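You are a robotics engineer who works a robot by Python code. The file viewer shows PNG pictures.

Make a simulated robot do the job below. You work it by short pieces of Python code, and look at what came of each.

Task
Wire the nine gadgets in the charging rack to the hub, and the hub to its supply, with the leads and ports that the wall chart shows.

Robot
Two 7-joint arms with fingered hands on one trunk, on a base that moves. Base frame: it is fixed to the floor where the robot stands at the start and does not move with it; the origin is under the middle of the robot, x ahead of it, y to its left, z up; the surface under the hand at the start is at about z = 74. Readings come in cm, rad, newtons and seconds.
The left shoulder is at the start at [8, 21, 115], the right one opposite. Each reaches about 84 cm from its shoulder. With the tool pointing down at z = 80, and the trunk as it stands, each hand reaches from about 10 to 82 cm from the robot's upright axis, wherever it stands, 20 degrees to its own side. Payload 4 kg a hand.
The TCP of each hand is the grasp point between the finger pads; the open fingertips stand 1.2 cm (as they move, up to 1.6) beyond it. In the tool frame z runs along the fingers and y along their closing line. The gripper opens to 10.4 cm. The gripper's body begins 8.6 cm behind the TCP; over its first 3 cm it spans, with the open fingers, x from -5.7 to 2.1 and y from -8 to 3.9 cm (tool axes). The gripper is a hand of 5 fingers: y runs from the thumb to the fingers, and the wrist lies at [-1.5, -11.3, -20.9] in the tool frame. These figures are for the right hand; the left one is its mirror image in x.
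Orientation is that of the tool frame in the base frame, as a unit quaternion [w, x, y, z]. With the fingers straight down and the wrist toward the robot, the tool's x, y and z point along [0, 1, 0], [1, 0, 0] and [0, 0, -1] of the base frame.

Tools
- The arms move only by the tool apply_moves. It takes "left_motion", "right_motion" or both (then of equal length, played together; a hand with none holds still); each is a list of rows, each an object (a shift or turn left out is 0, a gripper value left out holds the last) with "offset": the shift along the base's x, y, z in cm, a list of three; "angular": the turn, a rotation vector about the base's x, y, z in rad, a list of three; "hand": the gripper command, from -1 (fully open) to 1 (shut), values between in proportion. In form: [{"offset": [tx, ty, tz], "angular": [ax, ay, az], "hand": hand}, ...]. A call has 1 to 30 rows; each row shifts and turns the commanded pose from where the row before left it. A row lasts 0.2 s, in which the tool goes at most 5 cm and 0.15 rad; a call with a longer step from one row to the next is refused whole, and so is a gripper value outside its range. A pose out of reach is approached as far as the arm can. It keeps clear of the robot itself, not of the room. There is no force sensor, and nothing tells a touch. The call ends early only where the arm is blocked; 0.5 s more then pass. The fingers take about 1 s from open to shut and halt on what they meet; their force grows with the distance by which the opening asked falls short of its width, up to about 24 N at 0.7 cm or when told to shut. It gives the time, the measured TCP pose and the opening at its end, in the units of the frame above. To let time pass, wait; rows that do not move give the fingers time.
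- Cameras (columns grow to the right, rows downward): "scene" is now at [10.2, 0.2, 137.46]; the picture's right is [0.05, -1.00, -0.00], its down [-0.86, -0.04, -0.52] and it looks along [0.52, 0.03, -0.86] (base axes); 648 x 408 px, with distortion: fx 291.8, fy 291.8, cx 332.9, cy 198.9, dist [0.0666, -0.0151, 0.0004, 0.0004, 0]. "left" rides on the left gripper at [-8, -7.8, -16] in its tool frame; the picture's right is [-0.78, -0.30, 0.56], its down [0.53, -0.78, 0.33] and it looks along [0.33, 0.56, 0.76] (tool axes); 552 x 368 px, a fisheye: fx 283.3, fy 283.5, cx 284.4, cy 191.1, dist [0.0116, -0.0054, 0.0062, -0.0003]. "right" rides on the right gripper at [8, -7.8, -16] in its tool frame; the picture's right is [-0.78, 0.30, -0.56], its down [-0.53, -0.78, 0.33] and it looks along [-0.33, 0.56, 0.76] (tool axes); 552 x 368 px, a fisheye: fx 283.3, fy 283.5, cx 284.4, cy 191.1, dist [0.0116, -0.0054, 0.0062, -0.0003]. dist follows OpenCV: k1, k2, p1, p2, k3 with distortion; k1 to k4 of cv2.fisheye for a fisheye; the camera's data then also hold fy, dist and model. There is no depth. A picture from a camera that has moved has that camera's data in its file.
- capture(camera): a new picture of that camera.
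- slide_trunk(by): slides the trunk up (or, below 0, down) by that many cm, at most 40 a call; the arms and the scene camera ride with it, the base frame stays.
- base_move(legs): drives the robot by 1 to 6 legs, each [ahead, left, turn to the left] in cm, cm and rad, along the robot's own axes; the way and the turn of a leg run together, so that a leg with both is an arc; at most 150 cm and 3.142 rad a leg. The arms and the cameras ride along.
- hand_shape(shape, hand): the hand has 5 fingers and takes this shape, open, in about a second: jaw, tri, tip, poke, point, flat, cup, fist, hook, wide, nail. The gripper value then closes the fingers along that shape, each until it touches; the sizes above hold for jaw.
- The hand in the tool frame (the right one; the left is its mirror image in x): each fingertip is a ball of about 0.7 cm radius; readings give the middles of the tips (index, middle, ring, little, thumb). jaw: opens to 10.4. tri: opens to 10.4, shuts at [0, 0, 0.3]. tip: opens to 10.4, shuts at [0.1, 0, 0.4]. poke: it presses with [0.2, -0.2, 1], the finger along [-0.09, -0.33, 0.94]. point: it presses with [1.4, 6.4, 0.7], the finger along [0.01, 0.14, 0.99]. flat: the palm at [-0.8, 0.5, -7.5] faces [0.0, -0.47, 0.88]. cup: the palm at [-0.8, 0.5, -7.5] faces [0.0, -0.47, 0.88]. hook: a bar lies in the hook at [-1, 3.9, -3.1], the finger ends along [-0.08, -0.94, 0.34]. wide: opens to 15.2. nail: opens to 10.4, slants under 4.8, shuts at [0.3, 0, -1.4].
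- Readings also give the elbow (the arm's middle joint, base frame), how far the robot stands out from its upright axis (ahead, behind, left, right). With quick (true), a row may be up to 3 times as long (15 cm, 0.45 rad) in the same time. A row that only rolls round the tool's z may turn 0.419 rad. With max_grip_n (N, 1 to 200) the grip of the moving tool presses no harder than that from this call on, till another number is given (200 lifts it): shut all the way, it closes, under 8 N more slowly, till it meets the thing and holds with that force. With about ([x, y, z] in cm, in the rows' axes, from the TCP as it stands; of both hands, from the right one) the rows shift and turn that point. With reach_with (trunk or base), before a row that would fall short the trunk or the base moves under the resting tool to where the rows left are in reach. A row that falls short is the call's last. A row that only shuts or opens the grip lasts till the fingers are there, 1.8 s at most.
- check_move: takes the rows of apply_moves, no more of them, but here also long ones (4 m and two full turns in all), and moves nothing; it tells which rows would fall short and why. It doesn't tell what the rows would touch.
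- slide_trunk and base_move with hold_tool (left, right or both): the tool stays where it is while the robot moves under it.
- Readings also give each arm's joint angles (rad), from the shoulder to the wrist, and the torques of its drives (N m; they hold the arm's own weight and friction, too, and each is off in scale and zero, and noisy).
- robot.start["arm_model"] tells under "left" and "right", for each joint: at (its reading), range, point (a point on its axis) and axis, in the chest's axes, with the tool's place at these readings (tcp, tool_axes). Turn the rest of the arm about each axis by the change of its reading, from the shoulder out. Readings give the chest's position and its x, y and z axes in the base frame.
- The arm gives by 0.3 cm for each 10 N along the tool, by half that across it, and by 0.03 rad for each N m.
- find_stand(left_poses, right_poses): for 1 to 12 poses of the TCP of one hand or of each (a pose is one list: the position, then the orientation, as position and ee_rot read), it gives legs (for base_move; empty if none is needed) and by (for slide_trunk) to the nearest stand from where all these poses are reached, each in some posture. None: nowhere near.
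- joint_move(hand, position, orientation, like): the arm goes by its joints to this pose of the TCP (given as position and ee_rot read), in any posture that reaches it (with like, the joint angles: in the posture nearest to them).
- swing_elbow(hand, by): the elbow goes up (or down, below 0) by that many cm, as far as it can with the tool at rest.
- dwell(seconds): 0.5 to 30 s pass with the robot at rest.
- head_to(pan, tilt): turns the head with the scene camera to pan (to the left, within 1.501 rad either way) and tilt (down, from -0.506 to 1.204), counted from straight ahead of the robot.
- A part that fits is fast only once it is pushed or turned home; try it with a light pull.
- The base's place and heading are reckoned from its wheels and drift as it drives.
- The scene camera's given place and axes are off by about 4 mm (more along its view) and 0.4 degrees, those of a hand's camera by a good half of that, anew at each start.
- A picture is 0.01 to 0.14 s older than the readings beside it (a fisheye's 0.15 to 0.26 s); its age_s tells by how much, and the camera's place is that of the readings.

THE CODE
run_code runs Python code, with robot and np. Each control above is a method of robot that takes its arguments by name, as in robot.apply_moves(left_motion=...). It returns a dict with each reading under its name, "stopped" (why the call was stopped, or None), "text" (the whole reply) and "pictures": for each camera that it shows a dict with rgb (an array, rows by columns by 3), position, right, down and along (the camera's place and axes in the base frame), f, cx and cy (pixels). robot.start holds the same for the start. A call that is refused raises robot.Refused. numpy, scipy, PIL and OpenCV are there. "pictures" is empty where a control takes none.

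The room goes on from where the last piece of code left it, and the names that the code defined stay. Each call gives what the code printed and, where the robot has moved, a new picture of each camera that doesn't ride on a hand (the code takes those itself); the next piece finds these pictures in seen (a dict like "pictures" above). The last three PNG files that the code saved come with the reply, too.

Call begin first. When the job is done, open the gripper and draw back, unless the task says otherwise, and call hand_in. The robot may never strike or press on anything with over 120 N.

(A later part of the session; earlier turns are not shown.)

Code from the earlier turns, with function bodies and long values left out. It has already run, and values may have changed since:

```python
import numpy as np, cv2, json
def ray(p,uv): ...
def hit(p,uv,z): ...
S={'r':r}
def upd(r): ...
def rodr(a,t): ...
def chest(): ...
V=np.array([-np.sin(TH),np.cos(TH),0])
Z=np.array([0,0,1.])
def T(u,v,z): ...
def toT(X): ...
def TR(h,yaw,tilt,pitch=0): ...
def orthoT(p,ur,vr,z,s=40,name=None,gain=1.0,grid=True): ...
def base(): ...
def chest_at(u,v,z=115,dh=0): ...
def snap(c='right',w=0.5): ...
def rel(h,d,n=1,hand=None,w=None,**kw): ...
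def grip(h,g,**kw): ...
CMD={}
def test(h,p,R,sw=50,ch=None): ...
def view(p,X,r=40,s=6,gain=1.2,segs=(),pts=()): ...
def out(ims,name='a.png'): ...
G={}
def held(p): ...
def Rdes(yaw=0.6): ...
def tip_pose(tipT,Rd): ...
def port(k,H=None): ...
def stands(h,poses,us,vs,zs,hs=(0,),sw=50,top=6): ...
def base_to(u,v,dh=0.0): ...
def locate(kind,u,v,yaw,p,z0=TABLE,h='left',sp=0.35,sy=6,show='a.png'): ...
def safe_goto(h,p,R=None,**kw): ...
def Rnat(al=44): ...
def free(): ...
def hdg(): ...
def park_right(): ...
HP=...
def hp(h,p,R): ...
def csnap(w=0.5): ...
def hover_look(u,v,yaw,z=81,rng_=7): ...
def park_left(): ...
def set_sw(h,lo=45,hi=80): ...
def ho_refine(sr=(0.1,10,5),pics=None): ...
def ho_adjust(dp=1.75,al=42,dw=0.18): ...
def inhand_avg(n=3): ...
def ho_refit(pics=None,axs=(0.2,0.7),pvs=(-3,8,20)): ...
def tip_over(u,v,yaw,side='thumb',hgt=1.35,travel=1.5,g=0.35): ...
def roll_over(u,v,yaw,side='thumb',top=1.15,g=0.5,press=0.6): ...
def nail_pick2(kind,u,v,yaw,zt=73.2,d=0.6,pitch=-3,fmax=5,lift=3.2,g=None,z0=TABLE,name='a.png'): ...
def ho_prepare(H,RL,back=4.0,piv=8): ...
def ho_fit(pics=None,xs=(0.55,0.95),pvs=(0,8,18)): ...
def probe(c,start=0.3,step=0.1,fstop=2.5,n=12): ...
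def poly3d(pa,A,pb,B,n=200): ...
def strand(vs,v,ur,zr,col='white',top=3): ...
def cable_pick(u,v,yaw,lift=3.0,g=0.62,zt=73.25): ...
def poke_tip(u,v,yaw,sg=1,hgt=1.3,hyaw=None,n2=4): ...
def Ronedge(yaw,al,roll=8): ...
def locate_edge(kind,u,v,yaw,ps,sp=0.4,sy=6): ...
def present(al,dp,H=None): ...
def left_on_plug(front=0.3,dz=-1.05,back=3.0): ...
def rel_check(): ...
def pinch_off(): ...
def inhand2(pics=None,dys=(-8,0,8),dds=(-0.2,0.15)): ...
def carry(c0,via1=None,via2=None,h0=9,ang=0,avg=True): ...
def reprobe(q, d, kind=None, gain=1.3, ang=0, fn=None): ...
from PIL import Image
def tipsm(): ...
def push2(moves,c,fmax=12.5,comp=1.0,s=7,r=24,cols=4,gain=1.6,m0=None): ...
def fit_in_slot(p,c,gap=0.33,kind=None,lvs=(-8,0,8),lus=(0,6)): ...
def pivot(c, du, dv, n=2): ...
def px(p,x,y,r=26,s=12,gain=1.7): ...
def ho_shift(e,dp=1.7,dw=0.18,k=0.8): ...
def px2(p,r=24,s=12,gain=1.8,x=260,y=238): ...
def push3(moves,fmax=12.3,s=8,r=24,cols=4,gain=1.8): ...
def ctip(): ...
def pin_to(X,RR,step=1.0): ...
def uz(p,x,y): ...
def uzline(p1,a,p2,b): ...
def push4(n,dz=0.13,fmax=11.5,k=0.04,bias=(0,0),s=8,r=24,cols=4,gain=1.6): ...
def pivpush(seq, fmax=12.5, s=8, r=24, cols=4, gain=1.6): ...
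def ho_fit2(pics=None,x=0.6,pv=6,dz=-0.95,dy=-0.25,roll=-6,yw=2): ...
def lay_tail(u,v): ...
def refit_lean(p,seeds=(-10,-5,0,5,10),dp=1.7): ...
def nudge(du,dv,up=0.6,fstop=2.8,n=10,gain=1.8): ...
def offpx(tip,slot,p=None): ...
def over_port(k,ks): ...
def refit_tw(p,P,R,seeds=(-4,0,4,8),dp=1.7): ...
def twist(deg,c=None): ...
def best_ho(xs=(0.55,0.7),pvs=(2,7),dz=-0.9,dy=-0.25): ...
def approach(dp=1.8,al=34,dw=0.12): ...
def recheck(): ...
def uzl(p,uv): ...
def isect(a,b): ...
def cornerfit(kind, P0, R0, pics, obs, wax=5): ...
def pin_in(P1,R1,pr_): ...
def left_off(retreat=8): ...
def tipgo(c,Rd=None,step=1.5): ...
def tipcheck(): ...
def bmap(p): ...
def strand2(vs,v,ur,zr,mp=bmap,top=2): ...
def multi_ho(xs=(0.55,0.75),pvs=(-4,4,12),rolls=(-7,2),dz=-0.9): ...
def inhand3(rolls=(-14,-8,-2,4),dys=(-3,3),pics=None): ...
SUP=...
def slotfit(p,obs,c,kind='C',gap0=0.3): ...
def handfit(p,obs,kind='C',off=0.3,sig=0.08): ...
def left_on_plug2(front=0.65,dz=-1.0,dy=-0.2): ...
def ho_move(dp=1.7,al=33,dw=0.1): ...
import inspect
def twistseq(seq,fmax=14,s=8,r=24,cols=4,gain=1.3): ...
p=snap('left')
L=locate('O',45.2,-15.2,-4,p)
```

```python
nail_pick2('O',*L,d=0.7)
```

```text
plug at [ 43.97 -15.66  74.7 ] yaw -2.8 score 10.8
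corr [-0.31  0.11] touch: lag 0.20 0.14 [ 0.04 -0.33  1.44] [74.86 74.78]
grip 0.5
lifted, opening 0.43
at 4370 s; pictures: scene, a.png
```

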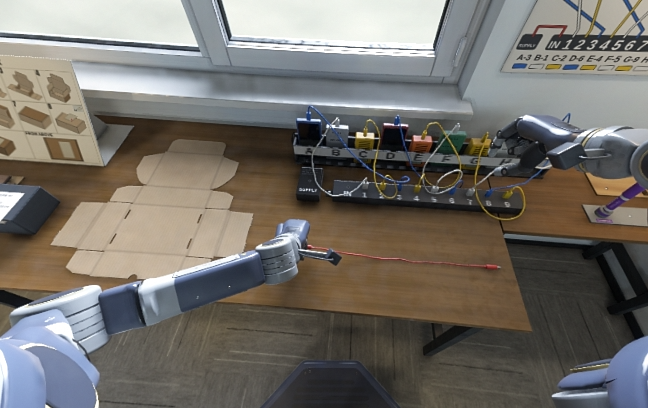

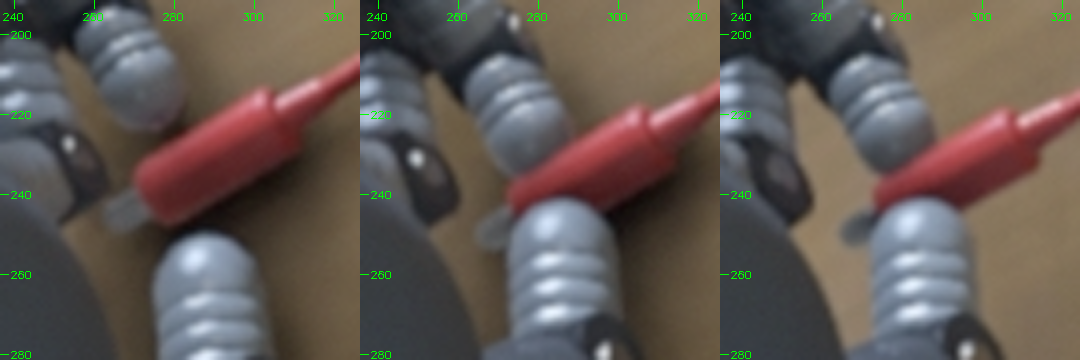

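```python
a=snap('left'); rel('left',(1,0,4),4); b=snap('left'); print(S['r']['left_opening']); upd(robot.dwell(seconds=1)); c_=snap('left'); print(S['r']['left_opening'],S['r']['left_fingertips'][::4])
out([px(q,290,232,40,6,1.2) for q in (a,b,c_)])
```

```text
0.43
0.49 [[-0.36, 0.76, -1.41], [-0.27, -1.22, -1.48]]
at 4374 s; pictures: scene, a.png
```

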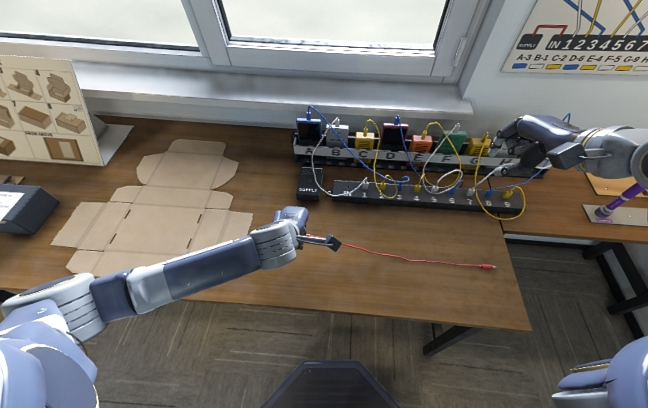

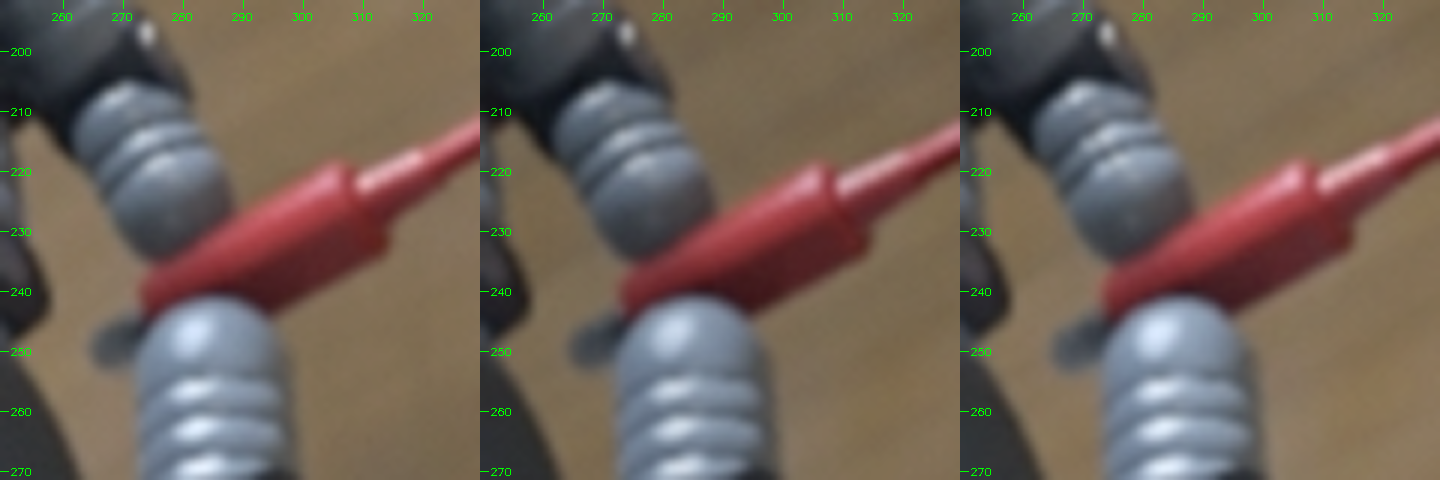

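```python
ho_prepare(T(50.3,-20,88),TR('left',hdg()-18,-10,-35))
```

```text
left tcp [ 50.56 -19.93  88.26] q [ 1.09  0.69 -2.06  1.78 -0.63 -0.64  1.55] elb [ 15.84  15.77 100.6 ] sw 53 open 0.5
right tcp [ 51.48 -24.32  90.41] q [ 0.45  0.85 -1.03  1.23  1.2  -1.44  1.34] elb [ 27.82 -55.55 102.72] sw 43 open 2.83
score 18.3 in left tool [ 0.55 -0.25 -0.95] rot [-6.01  0.88  4.07] ax -0.14 open 0.47
a [ 0.35  0.93 -0.12]
right {'lit': [48, -30, 89], 'litk': [49, -34, 91], 'idxk': [55, -30, 92], 'thb': [52, -26, 97], 'wrist': [48, -36, 110], 'cam': [57, -29, 109]}
at 4383 s; pictures: scene, a.png
```

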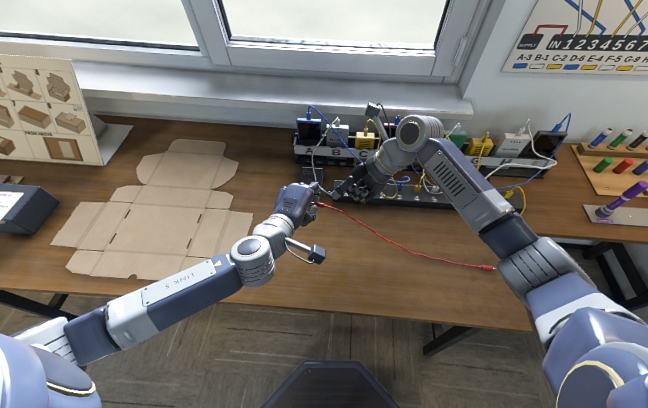

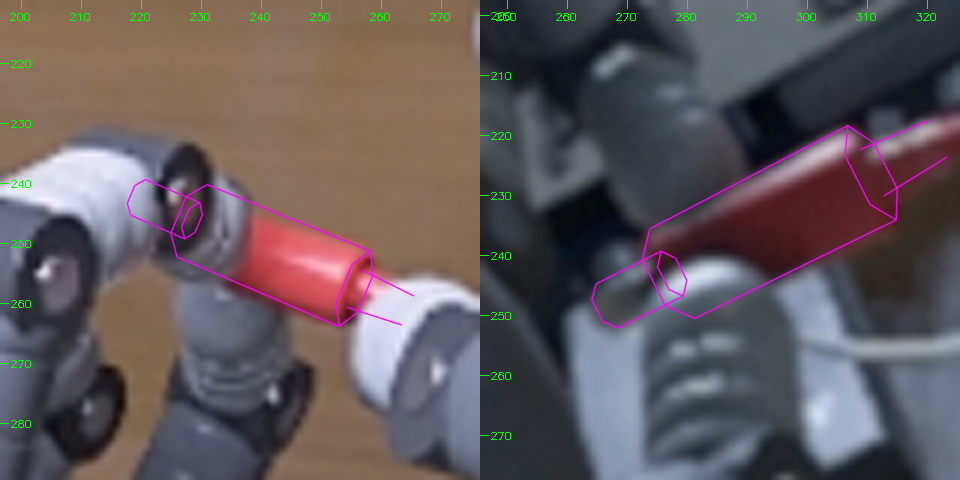

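```python
grip('right',0.42); e=approach(dp=1.8,al=32,dw=0.1); tipcheck()
```

```text
left opening 0.44
score 21.3 ax -0.20 PIN in plug frame [-1.92  0.31 -0.01] axis vs natural [ 0.98 -0.17 -0.1 ]
thumb in plug frame [-1.63  0.47 -2.28] index [-2.36 -0.14  2.05]
at 4387 s; pictures: scene, b.png, a.png
```

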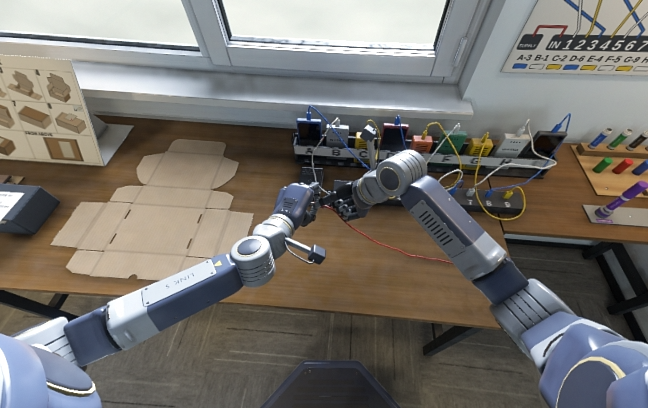

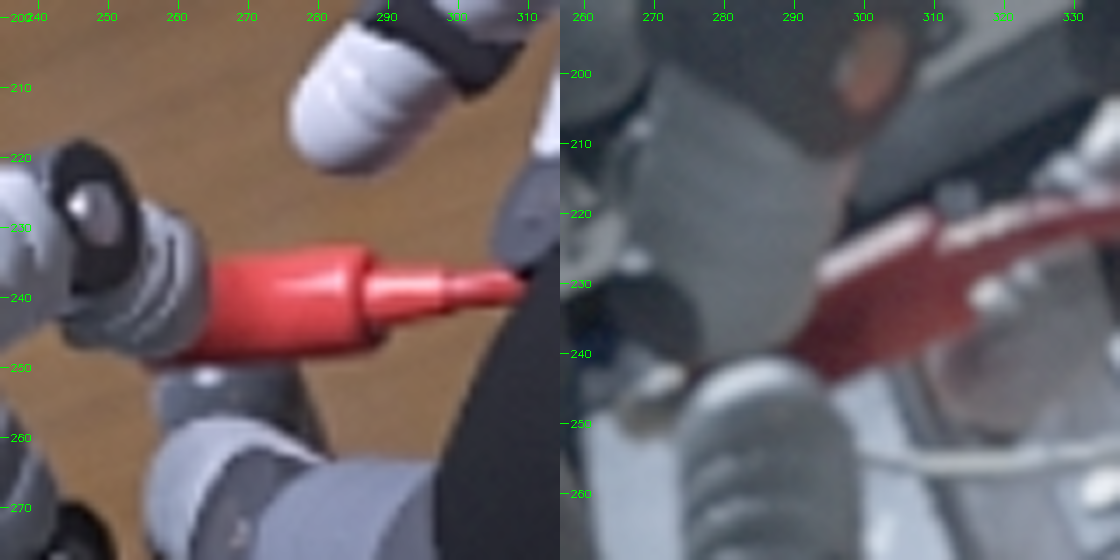

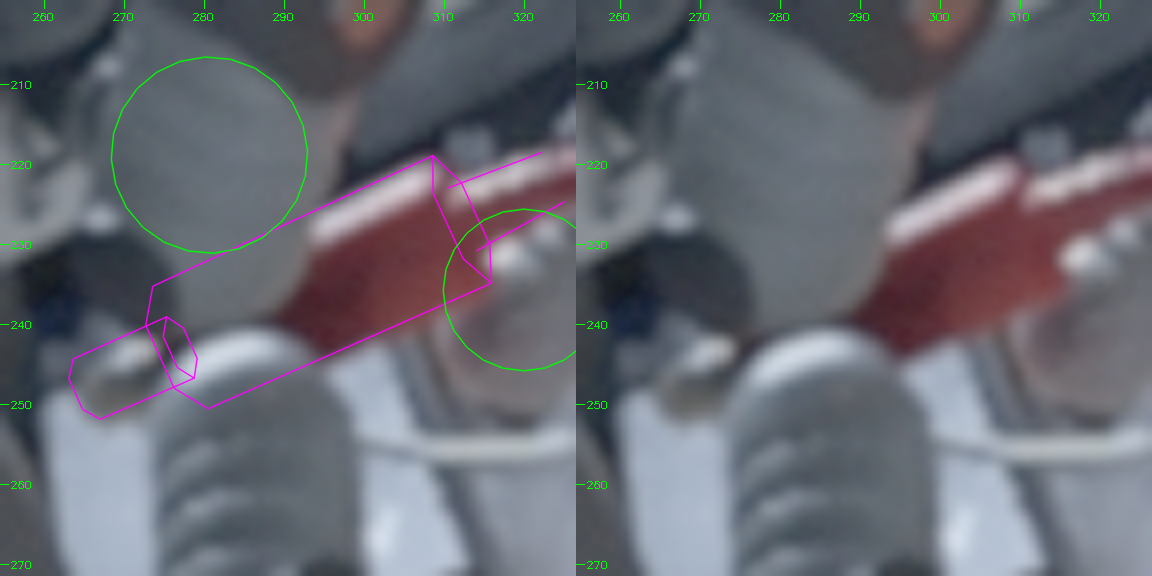

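```python
ho_shift(e,dp=1.75,dw=0.25); print(grip('right',0.66)); e=ho_refine(); tipcheck(); a,b=S['pics']; out([px(a,275,238,40,7,1.1),px(b,297,230,40,7,1.8)],'b.png')
```

```text
1.72
score 15.6 ax -0.11 PIN in plug frame [-1.86  0.18 -0.04] axis vs natural [ 0.94 -0.22 -0.24]
thumb in plug frame [-1.66  0.28 -1.28] index [-2.37 -0.03  1.02]
at 4390 s; pictures: scene, a.png, b.png
```

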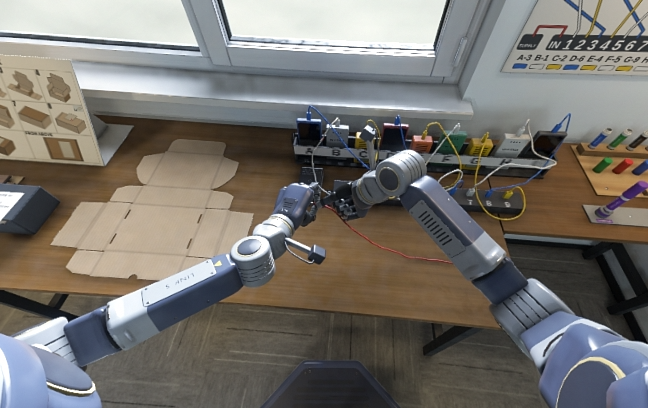

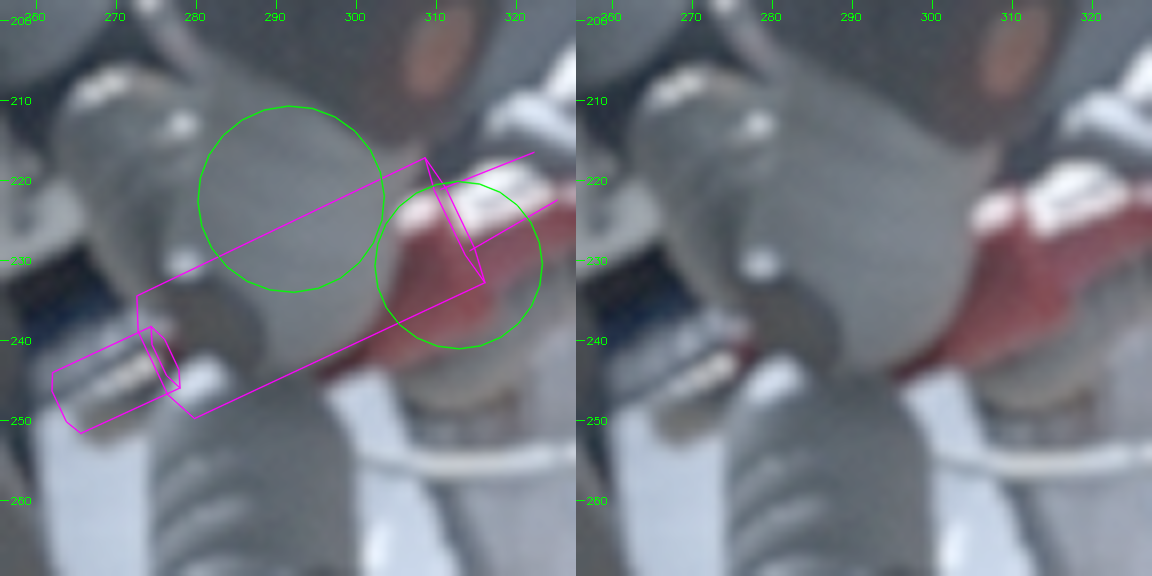

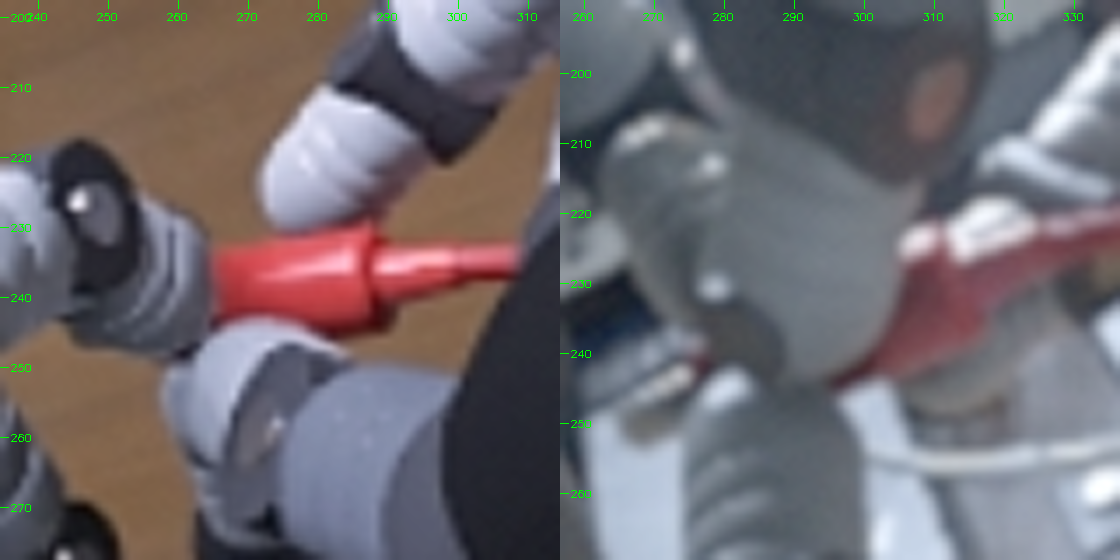

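```python
Rn=CMD['right'][1]@Rnat(S['al']); rel('right',toT(Rn@np.array([0.03,0.08,-0.03]))); print(grip('right',1.0,max_grip_n=10))
a=snap('right'); b=snap('left',0); print(S['r']['right_fingertips'][::4],S['r']['left_opening']); out([px(a,275,238,40,7,1.1),px(b,297,230,40,7,1.8)])
```

```text
0.02
[[0.07, 0.99, 0.56], [0.03, -1.16, 0.4]] 0.33
at 4393 s; pictures: scene, a.png
```

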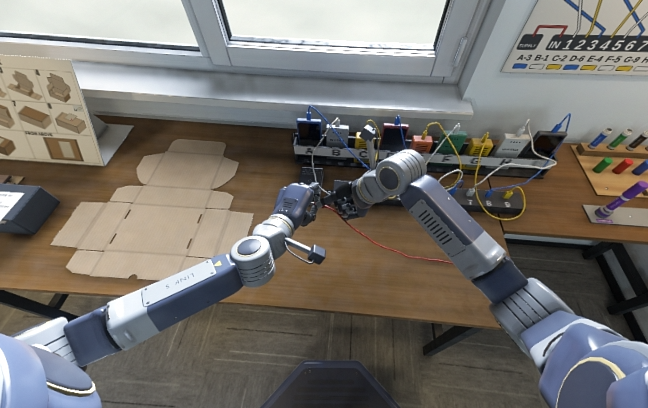

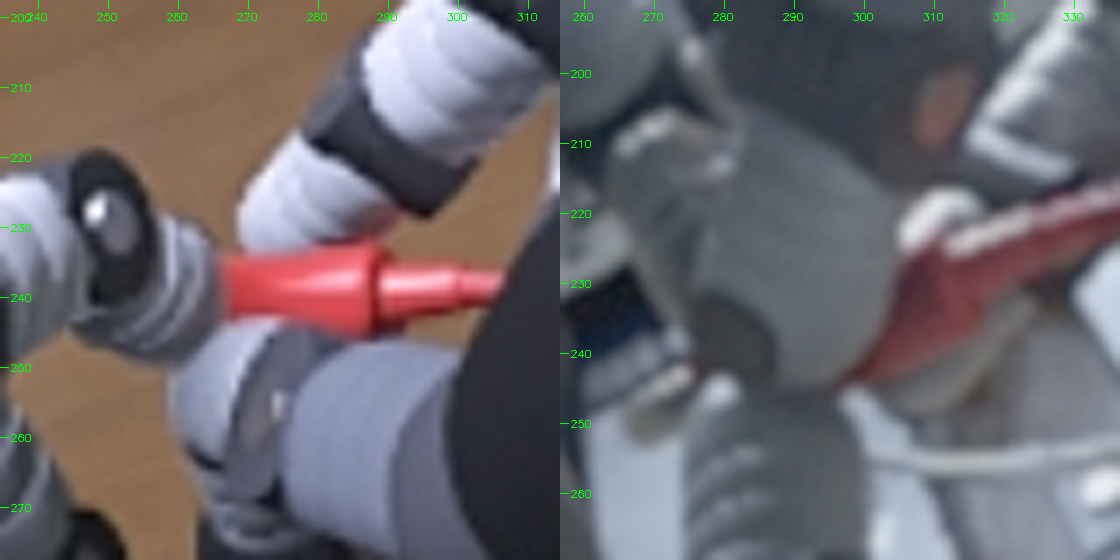

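```python
left_off(); inhand2()
```

```text
0.05 [0.1, 0.78, 0.46] [-0.13, -1.08, 0.4]
open 0.05 score 30.5 ax -0.25 pinch [-0.14  0.13  0.54] rot vs natural [-0.04  5.17 -0.58]
PIN in plug frame [-1.71  0.37 -0.04]
at 4399 s; pictures: scene, a.png
```

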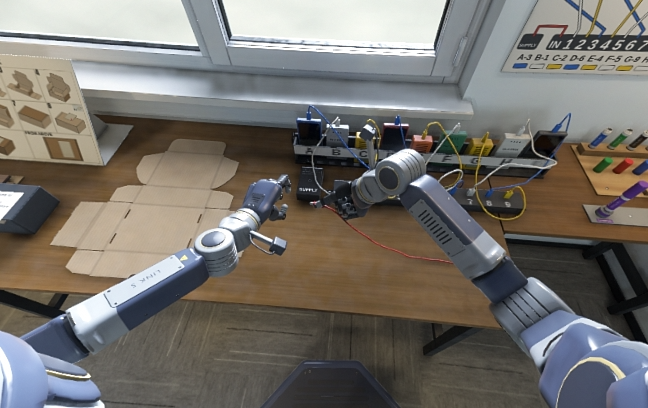

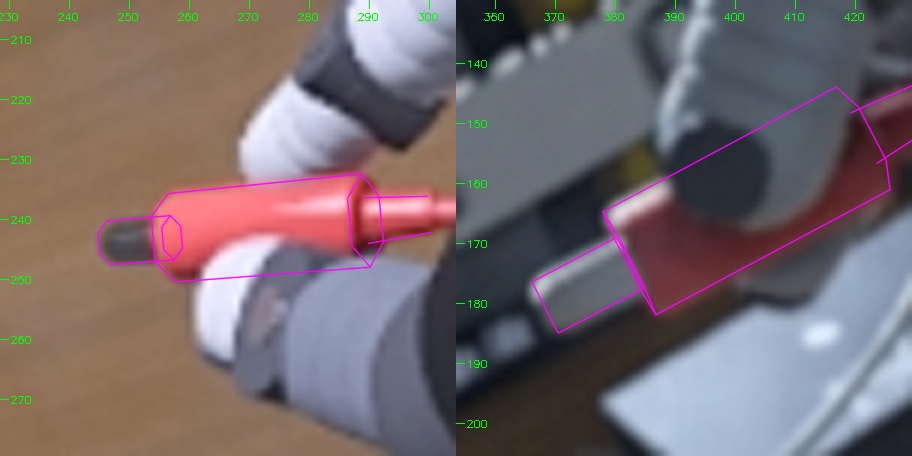

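```python
inhand_avg(); pinch_off(); pl=snap('left'); ps_=snap('scene',0)
Image.fromarray(pl['rgb']).resize((1104,736),Image.LANCZOS).save('b.png'); out([px(ps_,335,170,50,9,1.3)],'c.png')
print(port(0),port(1),SUP)
```

```text
depths [21.13 21.11 21.03 21.08]
PIN in plug frame [-1.55  0.13  0.05]
[ 64.7  -26.84  77.26] [ 64.55 -31.84  77.26] [ 66.82 -15.31  76.97]
at 4415 s; pictures: scene, b.png, c.png
```

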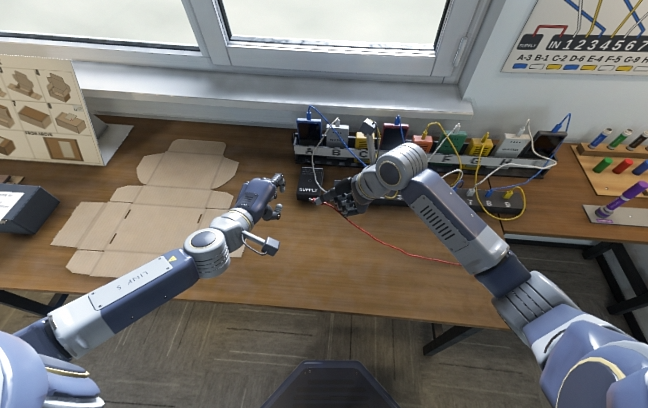

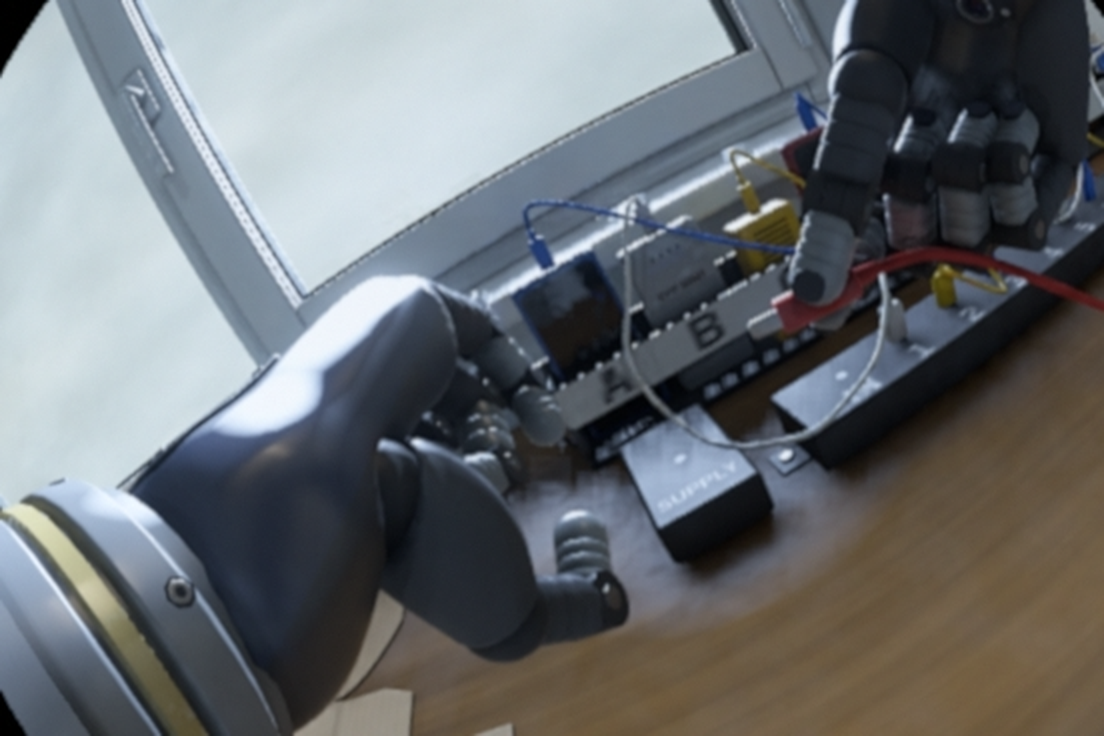

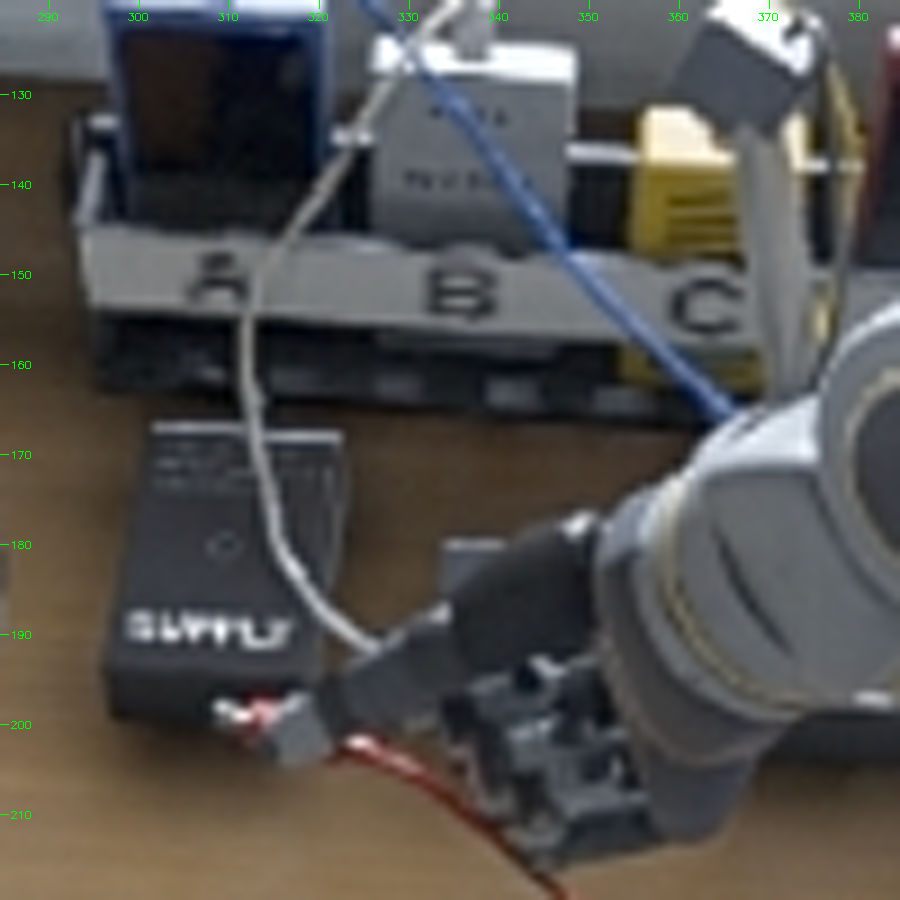

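```python
Lp=np.array([(886,275),(886,310),(880,350),(860,390),(830,420),(800,437),(760,443),(720,443),(690,428),(660,400),(635,372),(626,340),(629,300),(627,250),(628,210)])/2-0.25
Sp=np.array([(335,120),(325,134),(314,149),(312,157),(313,170),(315.5,181),(320,187.5)])
Sx=[hit(ps_,uv,74.6)[0] for uv in Sp]+[T(u,v,74.6) for u,v in [(64.8,-21.5),(63.6,-23.5),(64,-27),(66,-30),(69,-32.5),(71,-33.8)]]
Sx=np.array(Sx); tt=np.linspace(0,len(Sx)-1,400); Sd=np.stack([np.interp(tt,np.arange(len(Sx)),Sx[:,i]) for i in range(3)],1)-ps_['position']; Sd/=np.linalg.norm(Sd,axis=1)[:,None]
WC=[]
for uv in Lp:
    d=ray(pl,uv)[0]; d/=np.linalg.norm(d); o=pl['position']; n=np.cross(Sd,d); dist=np.abs(n@(o-ps_['position']))/np.linalg.norm(n,axis=1)
    ks=[k for k in range(400) if dist[k]<=dist[max(0,k-8):k+9].min() and dist[k]<0.8]; r=[]
    for k in ks:
        t=np.linalg.lstsq(np.stack([d,-Sd[k]],1),ps_['position']-o,rcond=None)[0]; r.append((np.round(toT(o+t[0]*d),1).tolist(),round(float(dist[k]),2)))
    print(uv,r)
for uv in [(681/2,458/2),(841/2,375/2)]: print('left cam socket',toT(hit(pl,uv,77.2)[0]))
print('scene',toT(hit(ps_,(309.7,180),77.2)[0])); print(HP)
```

```text
[442.75 137.25] [([57.8, -29.1, 85.1], 0.12)]
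[442.75 154.75] [([59.4, -29.5, 82.4], 0.58)]
[439.75 174.75] []
[429.75 194.75] [([66.1, -30.2, 73.9], 0.43)]
[414.75 209.75] [([63.2, -25.8, 75.5], 0.01), ([84.5, -36.0, 58.6], 0.15)]
[399.75 218.25] [([62.6, -23.2, 76.2], 0.01)]
[379.75 221.25] [([63.6, -20.9, 76.8], 0.02)]
[359.75 221.25] [([64.9, -18.9, 77.5], 0.01)]
[344.75 213.75] [([66.3, -17.8, 78.8], 0.03)]
[329.75 199.75] [([68.2, -17.2, 80.6], 0.01)]
[317.25 185.75] [([90.4, -19.4, 73.7], 0.02), ([70.8, -17.0, 82.1], 0.02)]
[312.75 169.75] [([79.7, -18.7, 81.2], 0.01), ([68.8, -17.2, 85.2], 0.02)]
[314.25 149.75] [([81.1, -20.7, 83.6], 0.01), ([64.1, -17.7, 88.7], 0.01)]
[313.25 124.75] [([78.4, -22.0, 88.0], 0.01), ([60.7, -18.1, 91.9], 0.01)]
[313.75 104.75] [([78.4, -23.5, 90.7], 0.0), ([58.1, -18.3, 93.9], 0.01)]
left cam socket [ 66.28 -16.45  77.2 ]
left cam socket [ 64.16 -28.08  77.2 ]
scene [ 67.34 -16.05  77.2 ]
{'lit': (-5.5, 3.5, -4.5), 'litk': (-5.8, 3, -9), 'idxk': (1.5, 4.3, -8), 'thb': (2.4, -3, -7), 'wrist': (-1.5, -11.3, -20.9), 'cam': (8.7, -8.7, -17.3)}
at 4415 s; pictures: none, as the robot has not moved
```

```python
park_left(); cIN=np.array([64.3,-27.9,77.26])
for yw in (0,15,30):
    print('yaw',yw); ps=[tip_pose(cIN+[0,0,dz],Rdes(yw)) for dz in (-1,5)]+[tip_pose(cIN+[-10,0,8],Rdes(yw))]
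    stands('right',ps,(0,3,6),(-24,-16,-8,0,8),(118,123),top=4); hp('right',*ps[0])
print(toT(CMD['right'][0]),[toT(held(csnap(0))[1][:,i]) for i in range(3)])
```

```text
goto err left [-0.46  0.04 -0.05]
yaw 0
(0.73, 0, 8, 123, 0, array([ 0.67,  0.74, -1.25,  1.  , -0.25, -0.92,  0.72]), 50)
(0.64, 0, 8, 118, 0, array([ 0.72,  0.79, -1.25,  1.15, -0.16, -1.03,  0.62]), 50)
(0.62, 3, 8, 118, 0, array([ 0.84,  0.75, -1.35,  1.29, -0.18, -1.08,  0.62]), 50)
(0.6, 3, 8, 123, 0, array([ 0.81,  0.7 , -1.37,  1.15, -0.26, -0.97,  0.73]), 51)
right {'lit': [66, -30, 86], 'litk': [65, -28, 90], 'idxk': [68, -23, 86], 'thb': [61, -22, 83], 'wrist': [51, -17, 96], 'cam': [56, -10, 88]}
yaw 15
(0.75, 0, 0, 123, 0, array([ 0.68,  0.71, -1.36,  1.13, -0.22, -0.84,  0.61]), 51)
(0.71, 0, 0, 118, 0, array([ 0.72,  0.76, -1.34,  1.27, -0.12, -0.95,  0.5 ]), 50)
(0.65, 0, -8, 123, 0, array([ 0.45,  0.72, -1.31,  1.09, -0.27, -0.98,  0.74]), 50)
(0.62, 3, 0, 123, 0, array([ 0.81,  0.67, -1.47,  1.26, -0.25, -0.88,  0.62]), 50)
right {'lit': [67, -30, 86], 'litk': [65, -28, 90], 'idxk': [66, -22, 86], 'thb': [60, -23, 83], 'wrist': [48, -21, 96], 'cam': [51, -13, 88]}
yaw 30
(0.77, 0, -8, 123, 0, array([ 0.64,  0.69, -1.4 ,  1.18, -0.16, -0.73,  0.47]), 50)
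(0.75, 0, -16, 123, 0, array([ 0.37,  0.71, -1.33,  1.11, -0.23, -0.85,  0.63]), 50)
(0.7, 3, -16, 123, 0, array([ 0.47,  0.67, -1.44,  1.24, -0.26, -0.92,  0.66]), 50)
(0.68, 0, -8, 118, 0, array([ 0.67,  0.74, -1.37,  1.32, -0.05, -0.85,  0.36]), 50)
right {'lit': [67, -29, 86], 'litk': [65, -28, 90], 'idxk': [65, -22, 86], 'thb': [58, -24, 83], 'wrist': [47, -25, 96], 'cam': [48, -17, 88]}
[ 49.55 -20.83  90.65] [array([ 0.29,  0.96, -0.06]), array([ 0.73, -0.18,  0.66]), array([ 0.62, -0.23, -0.75])]
at 4423 s; pictures: scene
```

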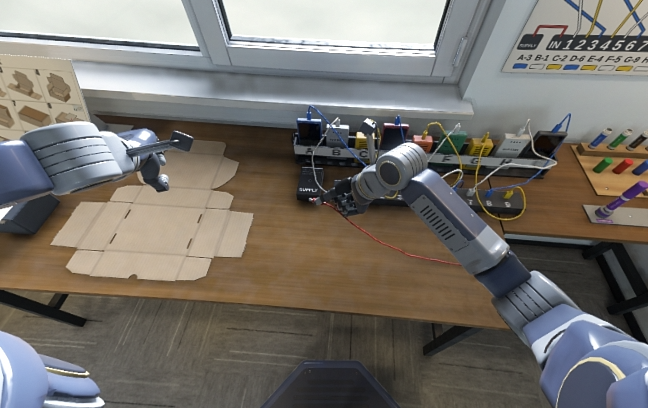

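```python
p=snap('scene'); 
for uv in [(253,215),(243,257),(238,165),(487,267)]: print(toT(hit(p,uv,74.3)[0]))
RLAY=rodr(V,np.radians(-30))@rodr(Z,np.radians(-15))@CMD['right'][1]
for bv in (-24,-12,0):
    ch=chest_at(0,bv,123,0)
    print(bv,[ (lambda r:(r[0],round(float(r[2]),2)) if r[0] else 'no')(test('right',T(*x),RLAY,50,ch)) for x in [(47,-25,100),(45,-40,118),(45,-45,127),(48,-25,127),(49,-6,127),(49,-6,120),(48,-22,108),(48,-34,98)]])
hp('right',T(49,-6,127),RLAY)
```

```text
[56.44  0.01 74.3 ]
[43.38  0.4  74.3 ]
[75.75  8.09 74.3 ]
[ 41.36 -62.68  74.3 ]
-24 [(True, 0.45), (True, 0.32), (True, 0.54), (True, 0.26), (True, 0.25), (True, 0.35), (True, 0.43), (True, 0.16)]
-12 [(True, 0.32), (True, 0.3), (True, 0.33), (True, 0.46), (True, 0.22), (True, 0.35), (True, 0.36), (True, 0.13)]
0 [(True, 0.09), (True, 0.22), (True, 0.3), (True, 0.56), (True, 0.35), (True, 0.43), (True, 0.33), (True, 0.12)]
right {'lit': [47, -12, 122], 'litk': [44, -16, 124], 'idxk': [50, -15, 129], 'thb': [46, -11, 133], 'wrist': [32, -19, 138], 'cam': [42, -16, 144]}
at 4426 s; pictures: scene
```

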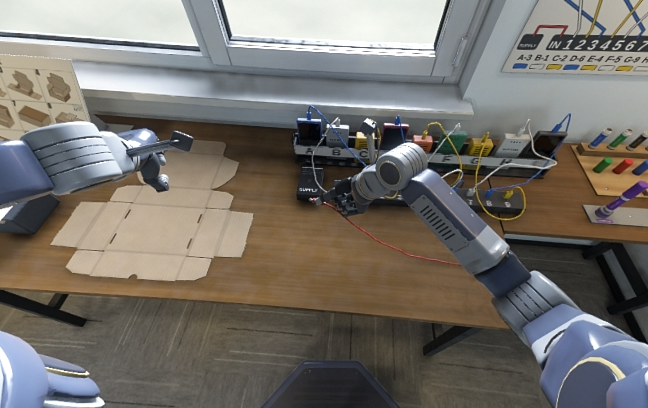

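```python
safe_goto('right',T(47,-26,101),RLAY,step=1.5,astep=0.07); set_sw('right')
safe_goto('right',T(45,-37,114),step=1.5); safe_goto('right',T(44,-48,123),step=1.2); safe_goto('right',T(44,-50,127),step=0.8); set_sw('right')
p=snap('right',1); print(S['r']['right_fingertips'][::4]); out([px(p,270,238,40,7,1.1)])
```

```text
right tcp [ 46.71 -26.04 100.78] q [ 1.    1.   -1.84  2.16  0.26 -0.97  2.71] elb [ 20.9  -67.3  107.78] sw 66 open 0.05
right tcp [ 44.21 -50.02 126.91] q [ 1.61  1.52 -0.89  1.96  1.9  -1.25  1.75] elb [  5.8  -74.39 120.63] sw 63 open 0.05
[[0.1, 0.93, 0.51], [-0.23, -1.12, 0.3]]
at 4444 s; pictures: scene, a.png
```

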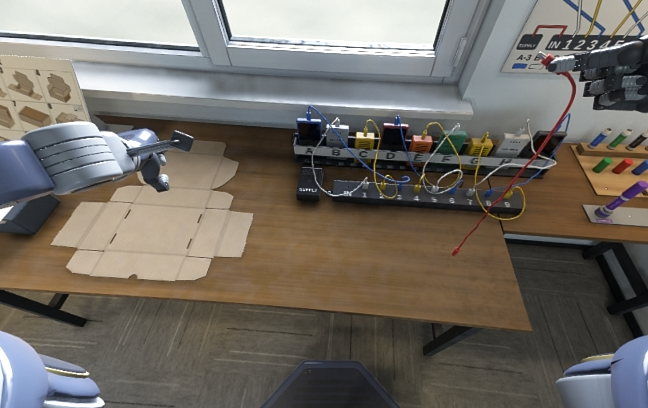

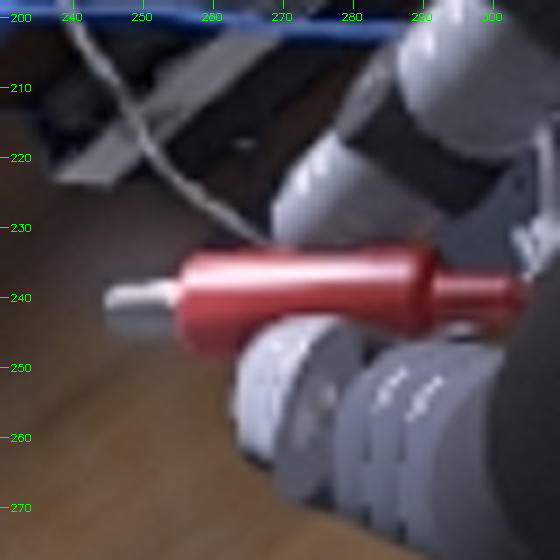

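```python
safe_goto('right',T(48,-25,127),step=1.0); set_sw('right'); safe_goto('right',T(49,-4,127),step=1.0); set_sw('right'); upd(robot.dwell(seconds=4)); p=snap('scene')
out([px(p,280,200,90,5,1.2)])
```

```text
right tcp [ 48.04 -25.01 126.84] q [ 0.65  1.61 -0.91  2.04  1.17 -1.49  2.63] elb [ 31.53 -64.31 123.19] sw 70 open 0.06
right tcp [ 49.15  -4.14 126.82] q [-0.08  1.7  -1.14  1.58  0.83 -1.54  2.86] elb [ 38.58 -43.71 126.16] sw 78 open 0.02
at 4461 s; pictures: scene, a.png
```

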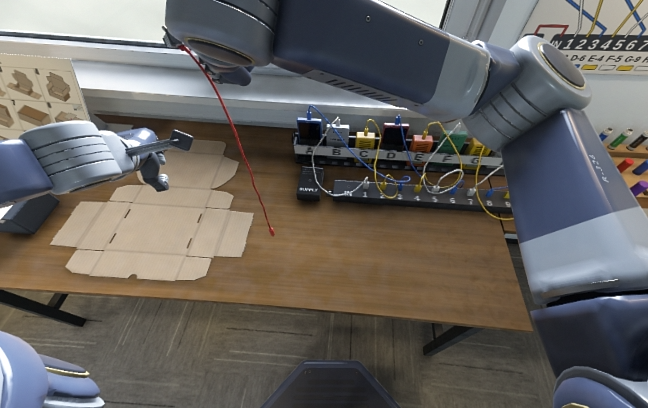

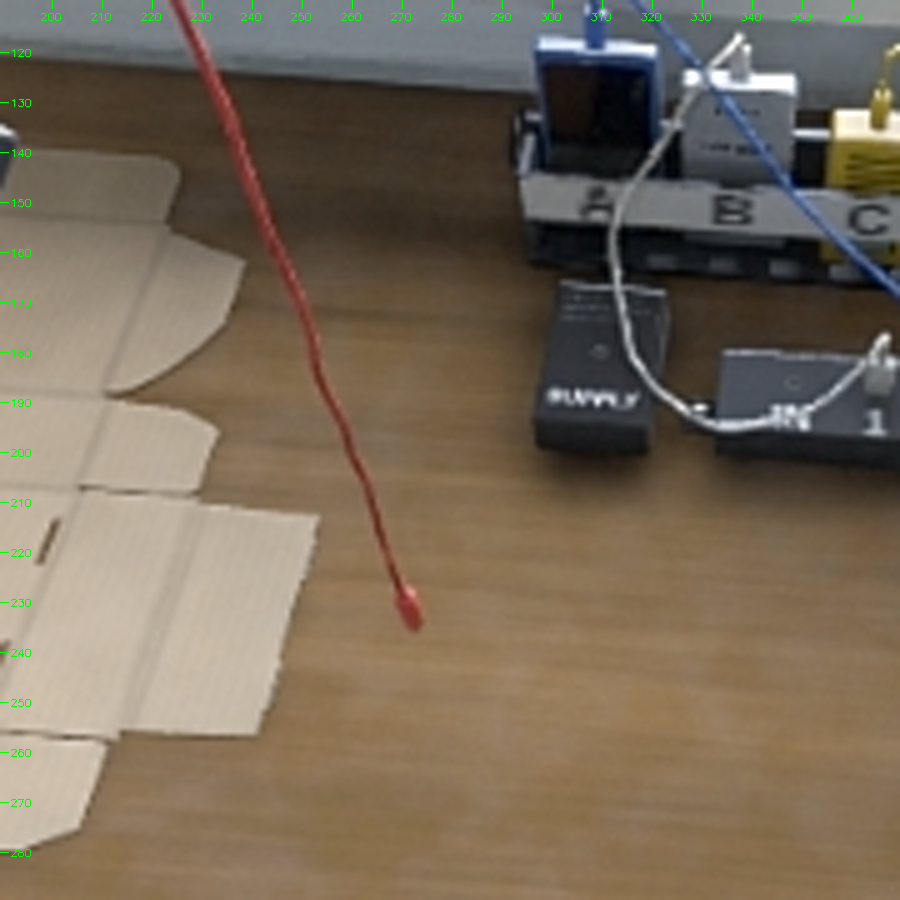

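```python
safe_goto('right',T(50,-1,127),step=0.5); upd(robot.dwell(seconds=2)); p=lay_tail(50,-1); orthoT(p,(32,68),(-40,6),74.6,20,'a.png',gain=1.3)
```

```text
right tcp [ 48.96 -17.28 108.1 ] q [ 0.44  0.93 -1.32  2.04  0.34 -1.35  2.62] elb [ 29.25 -56.27 105.1 ] sw 52 open 0.02
at 4473 s; pictures: scene, a.png
```

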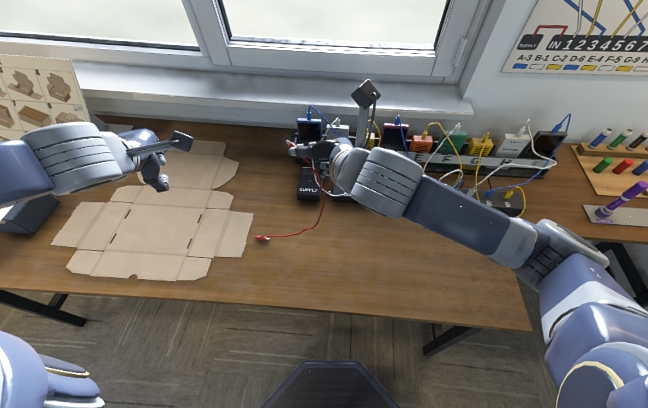

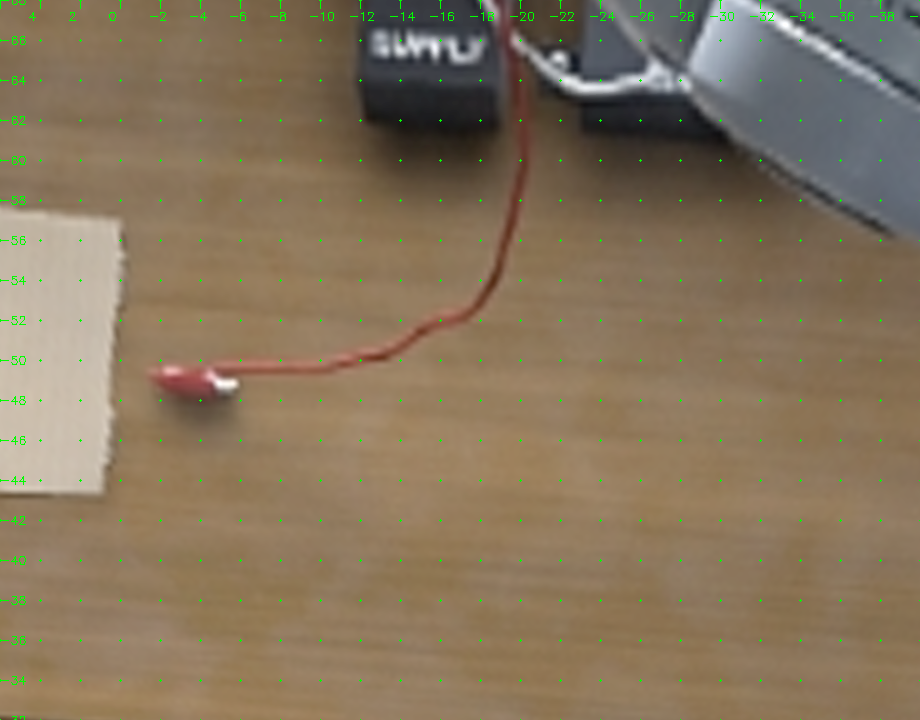

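```python
safe_goto('right',T(48,-32,103),step=1.5); set_sw('right'); safe_goto('right',T(48,-40,101),step=0.8); p=snap('scene'); orthoT(p,(32,68),(-40,6),74.6,20,'a.png',gain=1.3)
```

```text
right tcp [ 48.02 -32.11 102.89] q [ 1.27  0.85 -1.67  2.17  0.58 -0.97  2.2 ] elb [ 13.42 -67.05 103.34] sw 54 open 0.02
at 4480 s; pictures: scene, a.png
```

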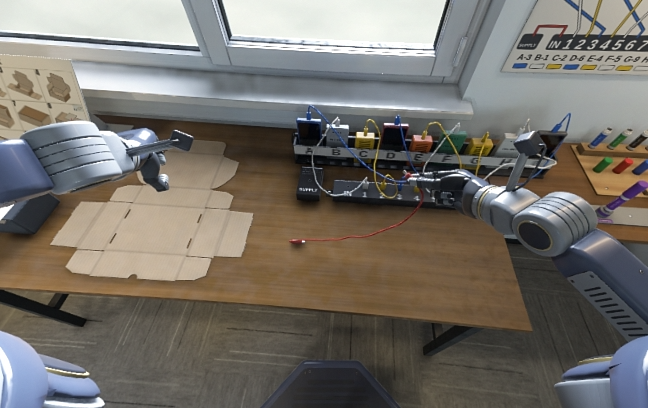

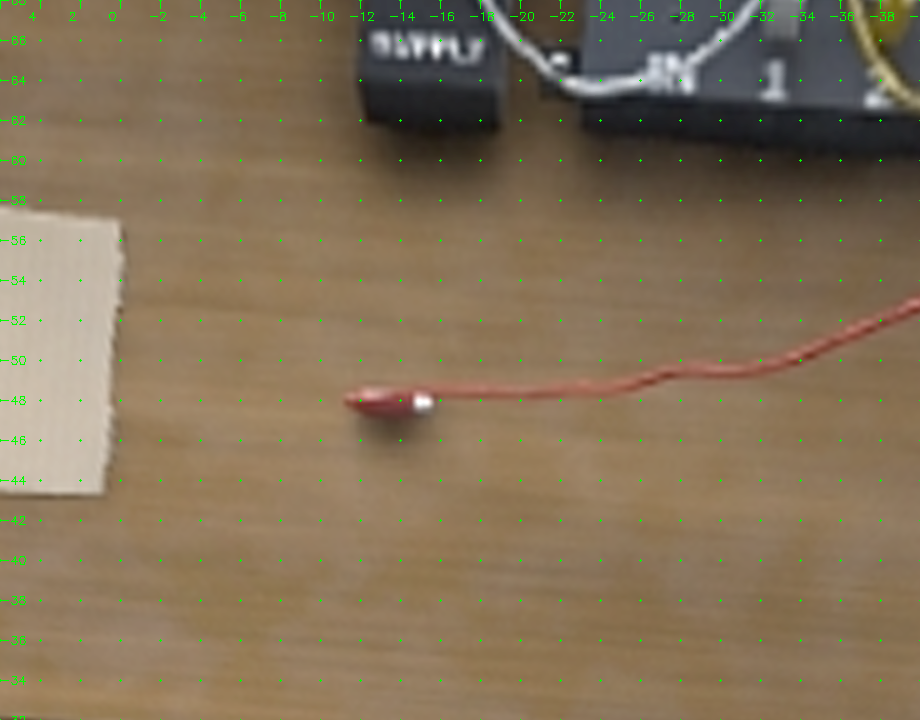

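```python
R=TR('left',0,0,-3); safe_goto('left',T(48,-6,95),R); safe_goto('left',T(48,-7,83),R,step=3); set_sw('left',45,70); p=snap('left'); out([view(p,T(47.5,-14,75),50,8,1.3)])
```

```text
left tcp [48.08 -7.08 82.89] q [ 1.06  0.85 -1.89  1.8   0.2  -1.09  1.06] elb [ 17.82  18.4  103.97] sw 63 open 2.57
at 4486 s; pictures: scene, a.png
```

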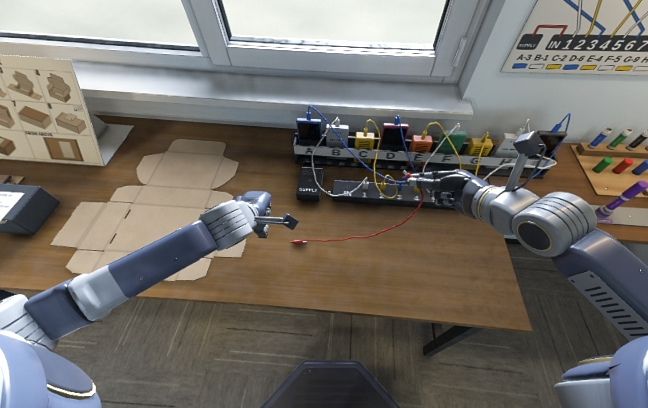

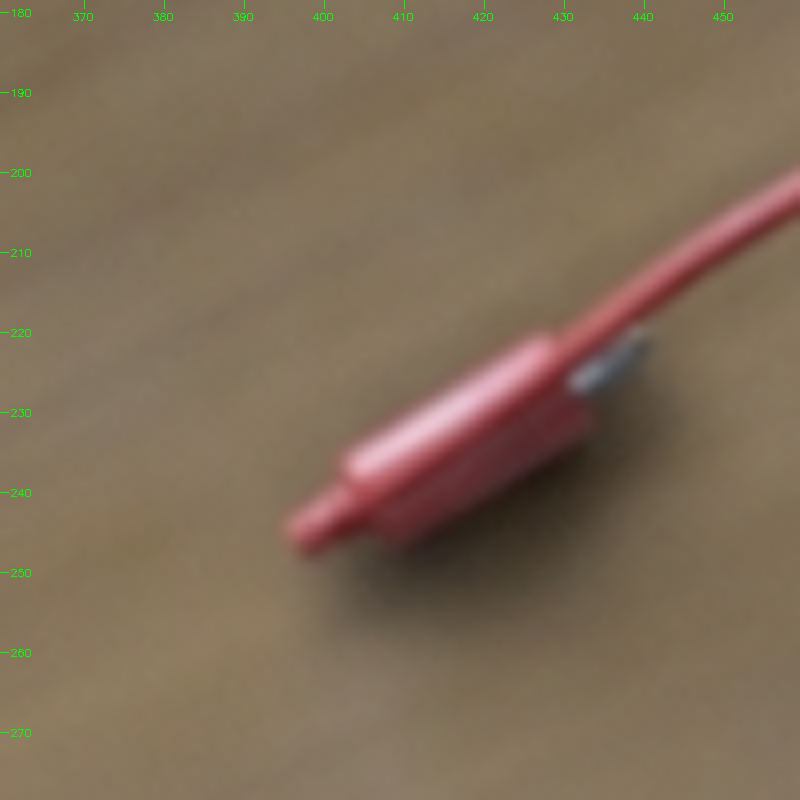

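```python
rel('left',(0,4,10),3); park_left()
safe_goto('right',T(48,-27,113),step=1.5); safe_goto('right',T(48,-15,121),step=1.2); safe_goto('right',T(48,-10,127),step=0.7); set_sw('right'); upd(robot.dwell(seconds=3)); p=snap('scene')
out([px(p,290,230,40,10,1.2)])
```

```text
right tcp [ 48.02  -9.81 126.83] q [ 0.07  1.62 -1.03  1.78  0.83 -1.64  2.81] elb [ 38.06 -48.21 123.55] sw 71 open 0.0
at 4503 s; pictures: scene, a.png
```

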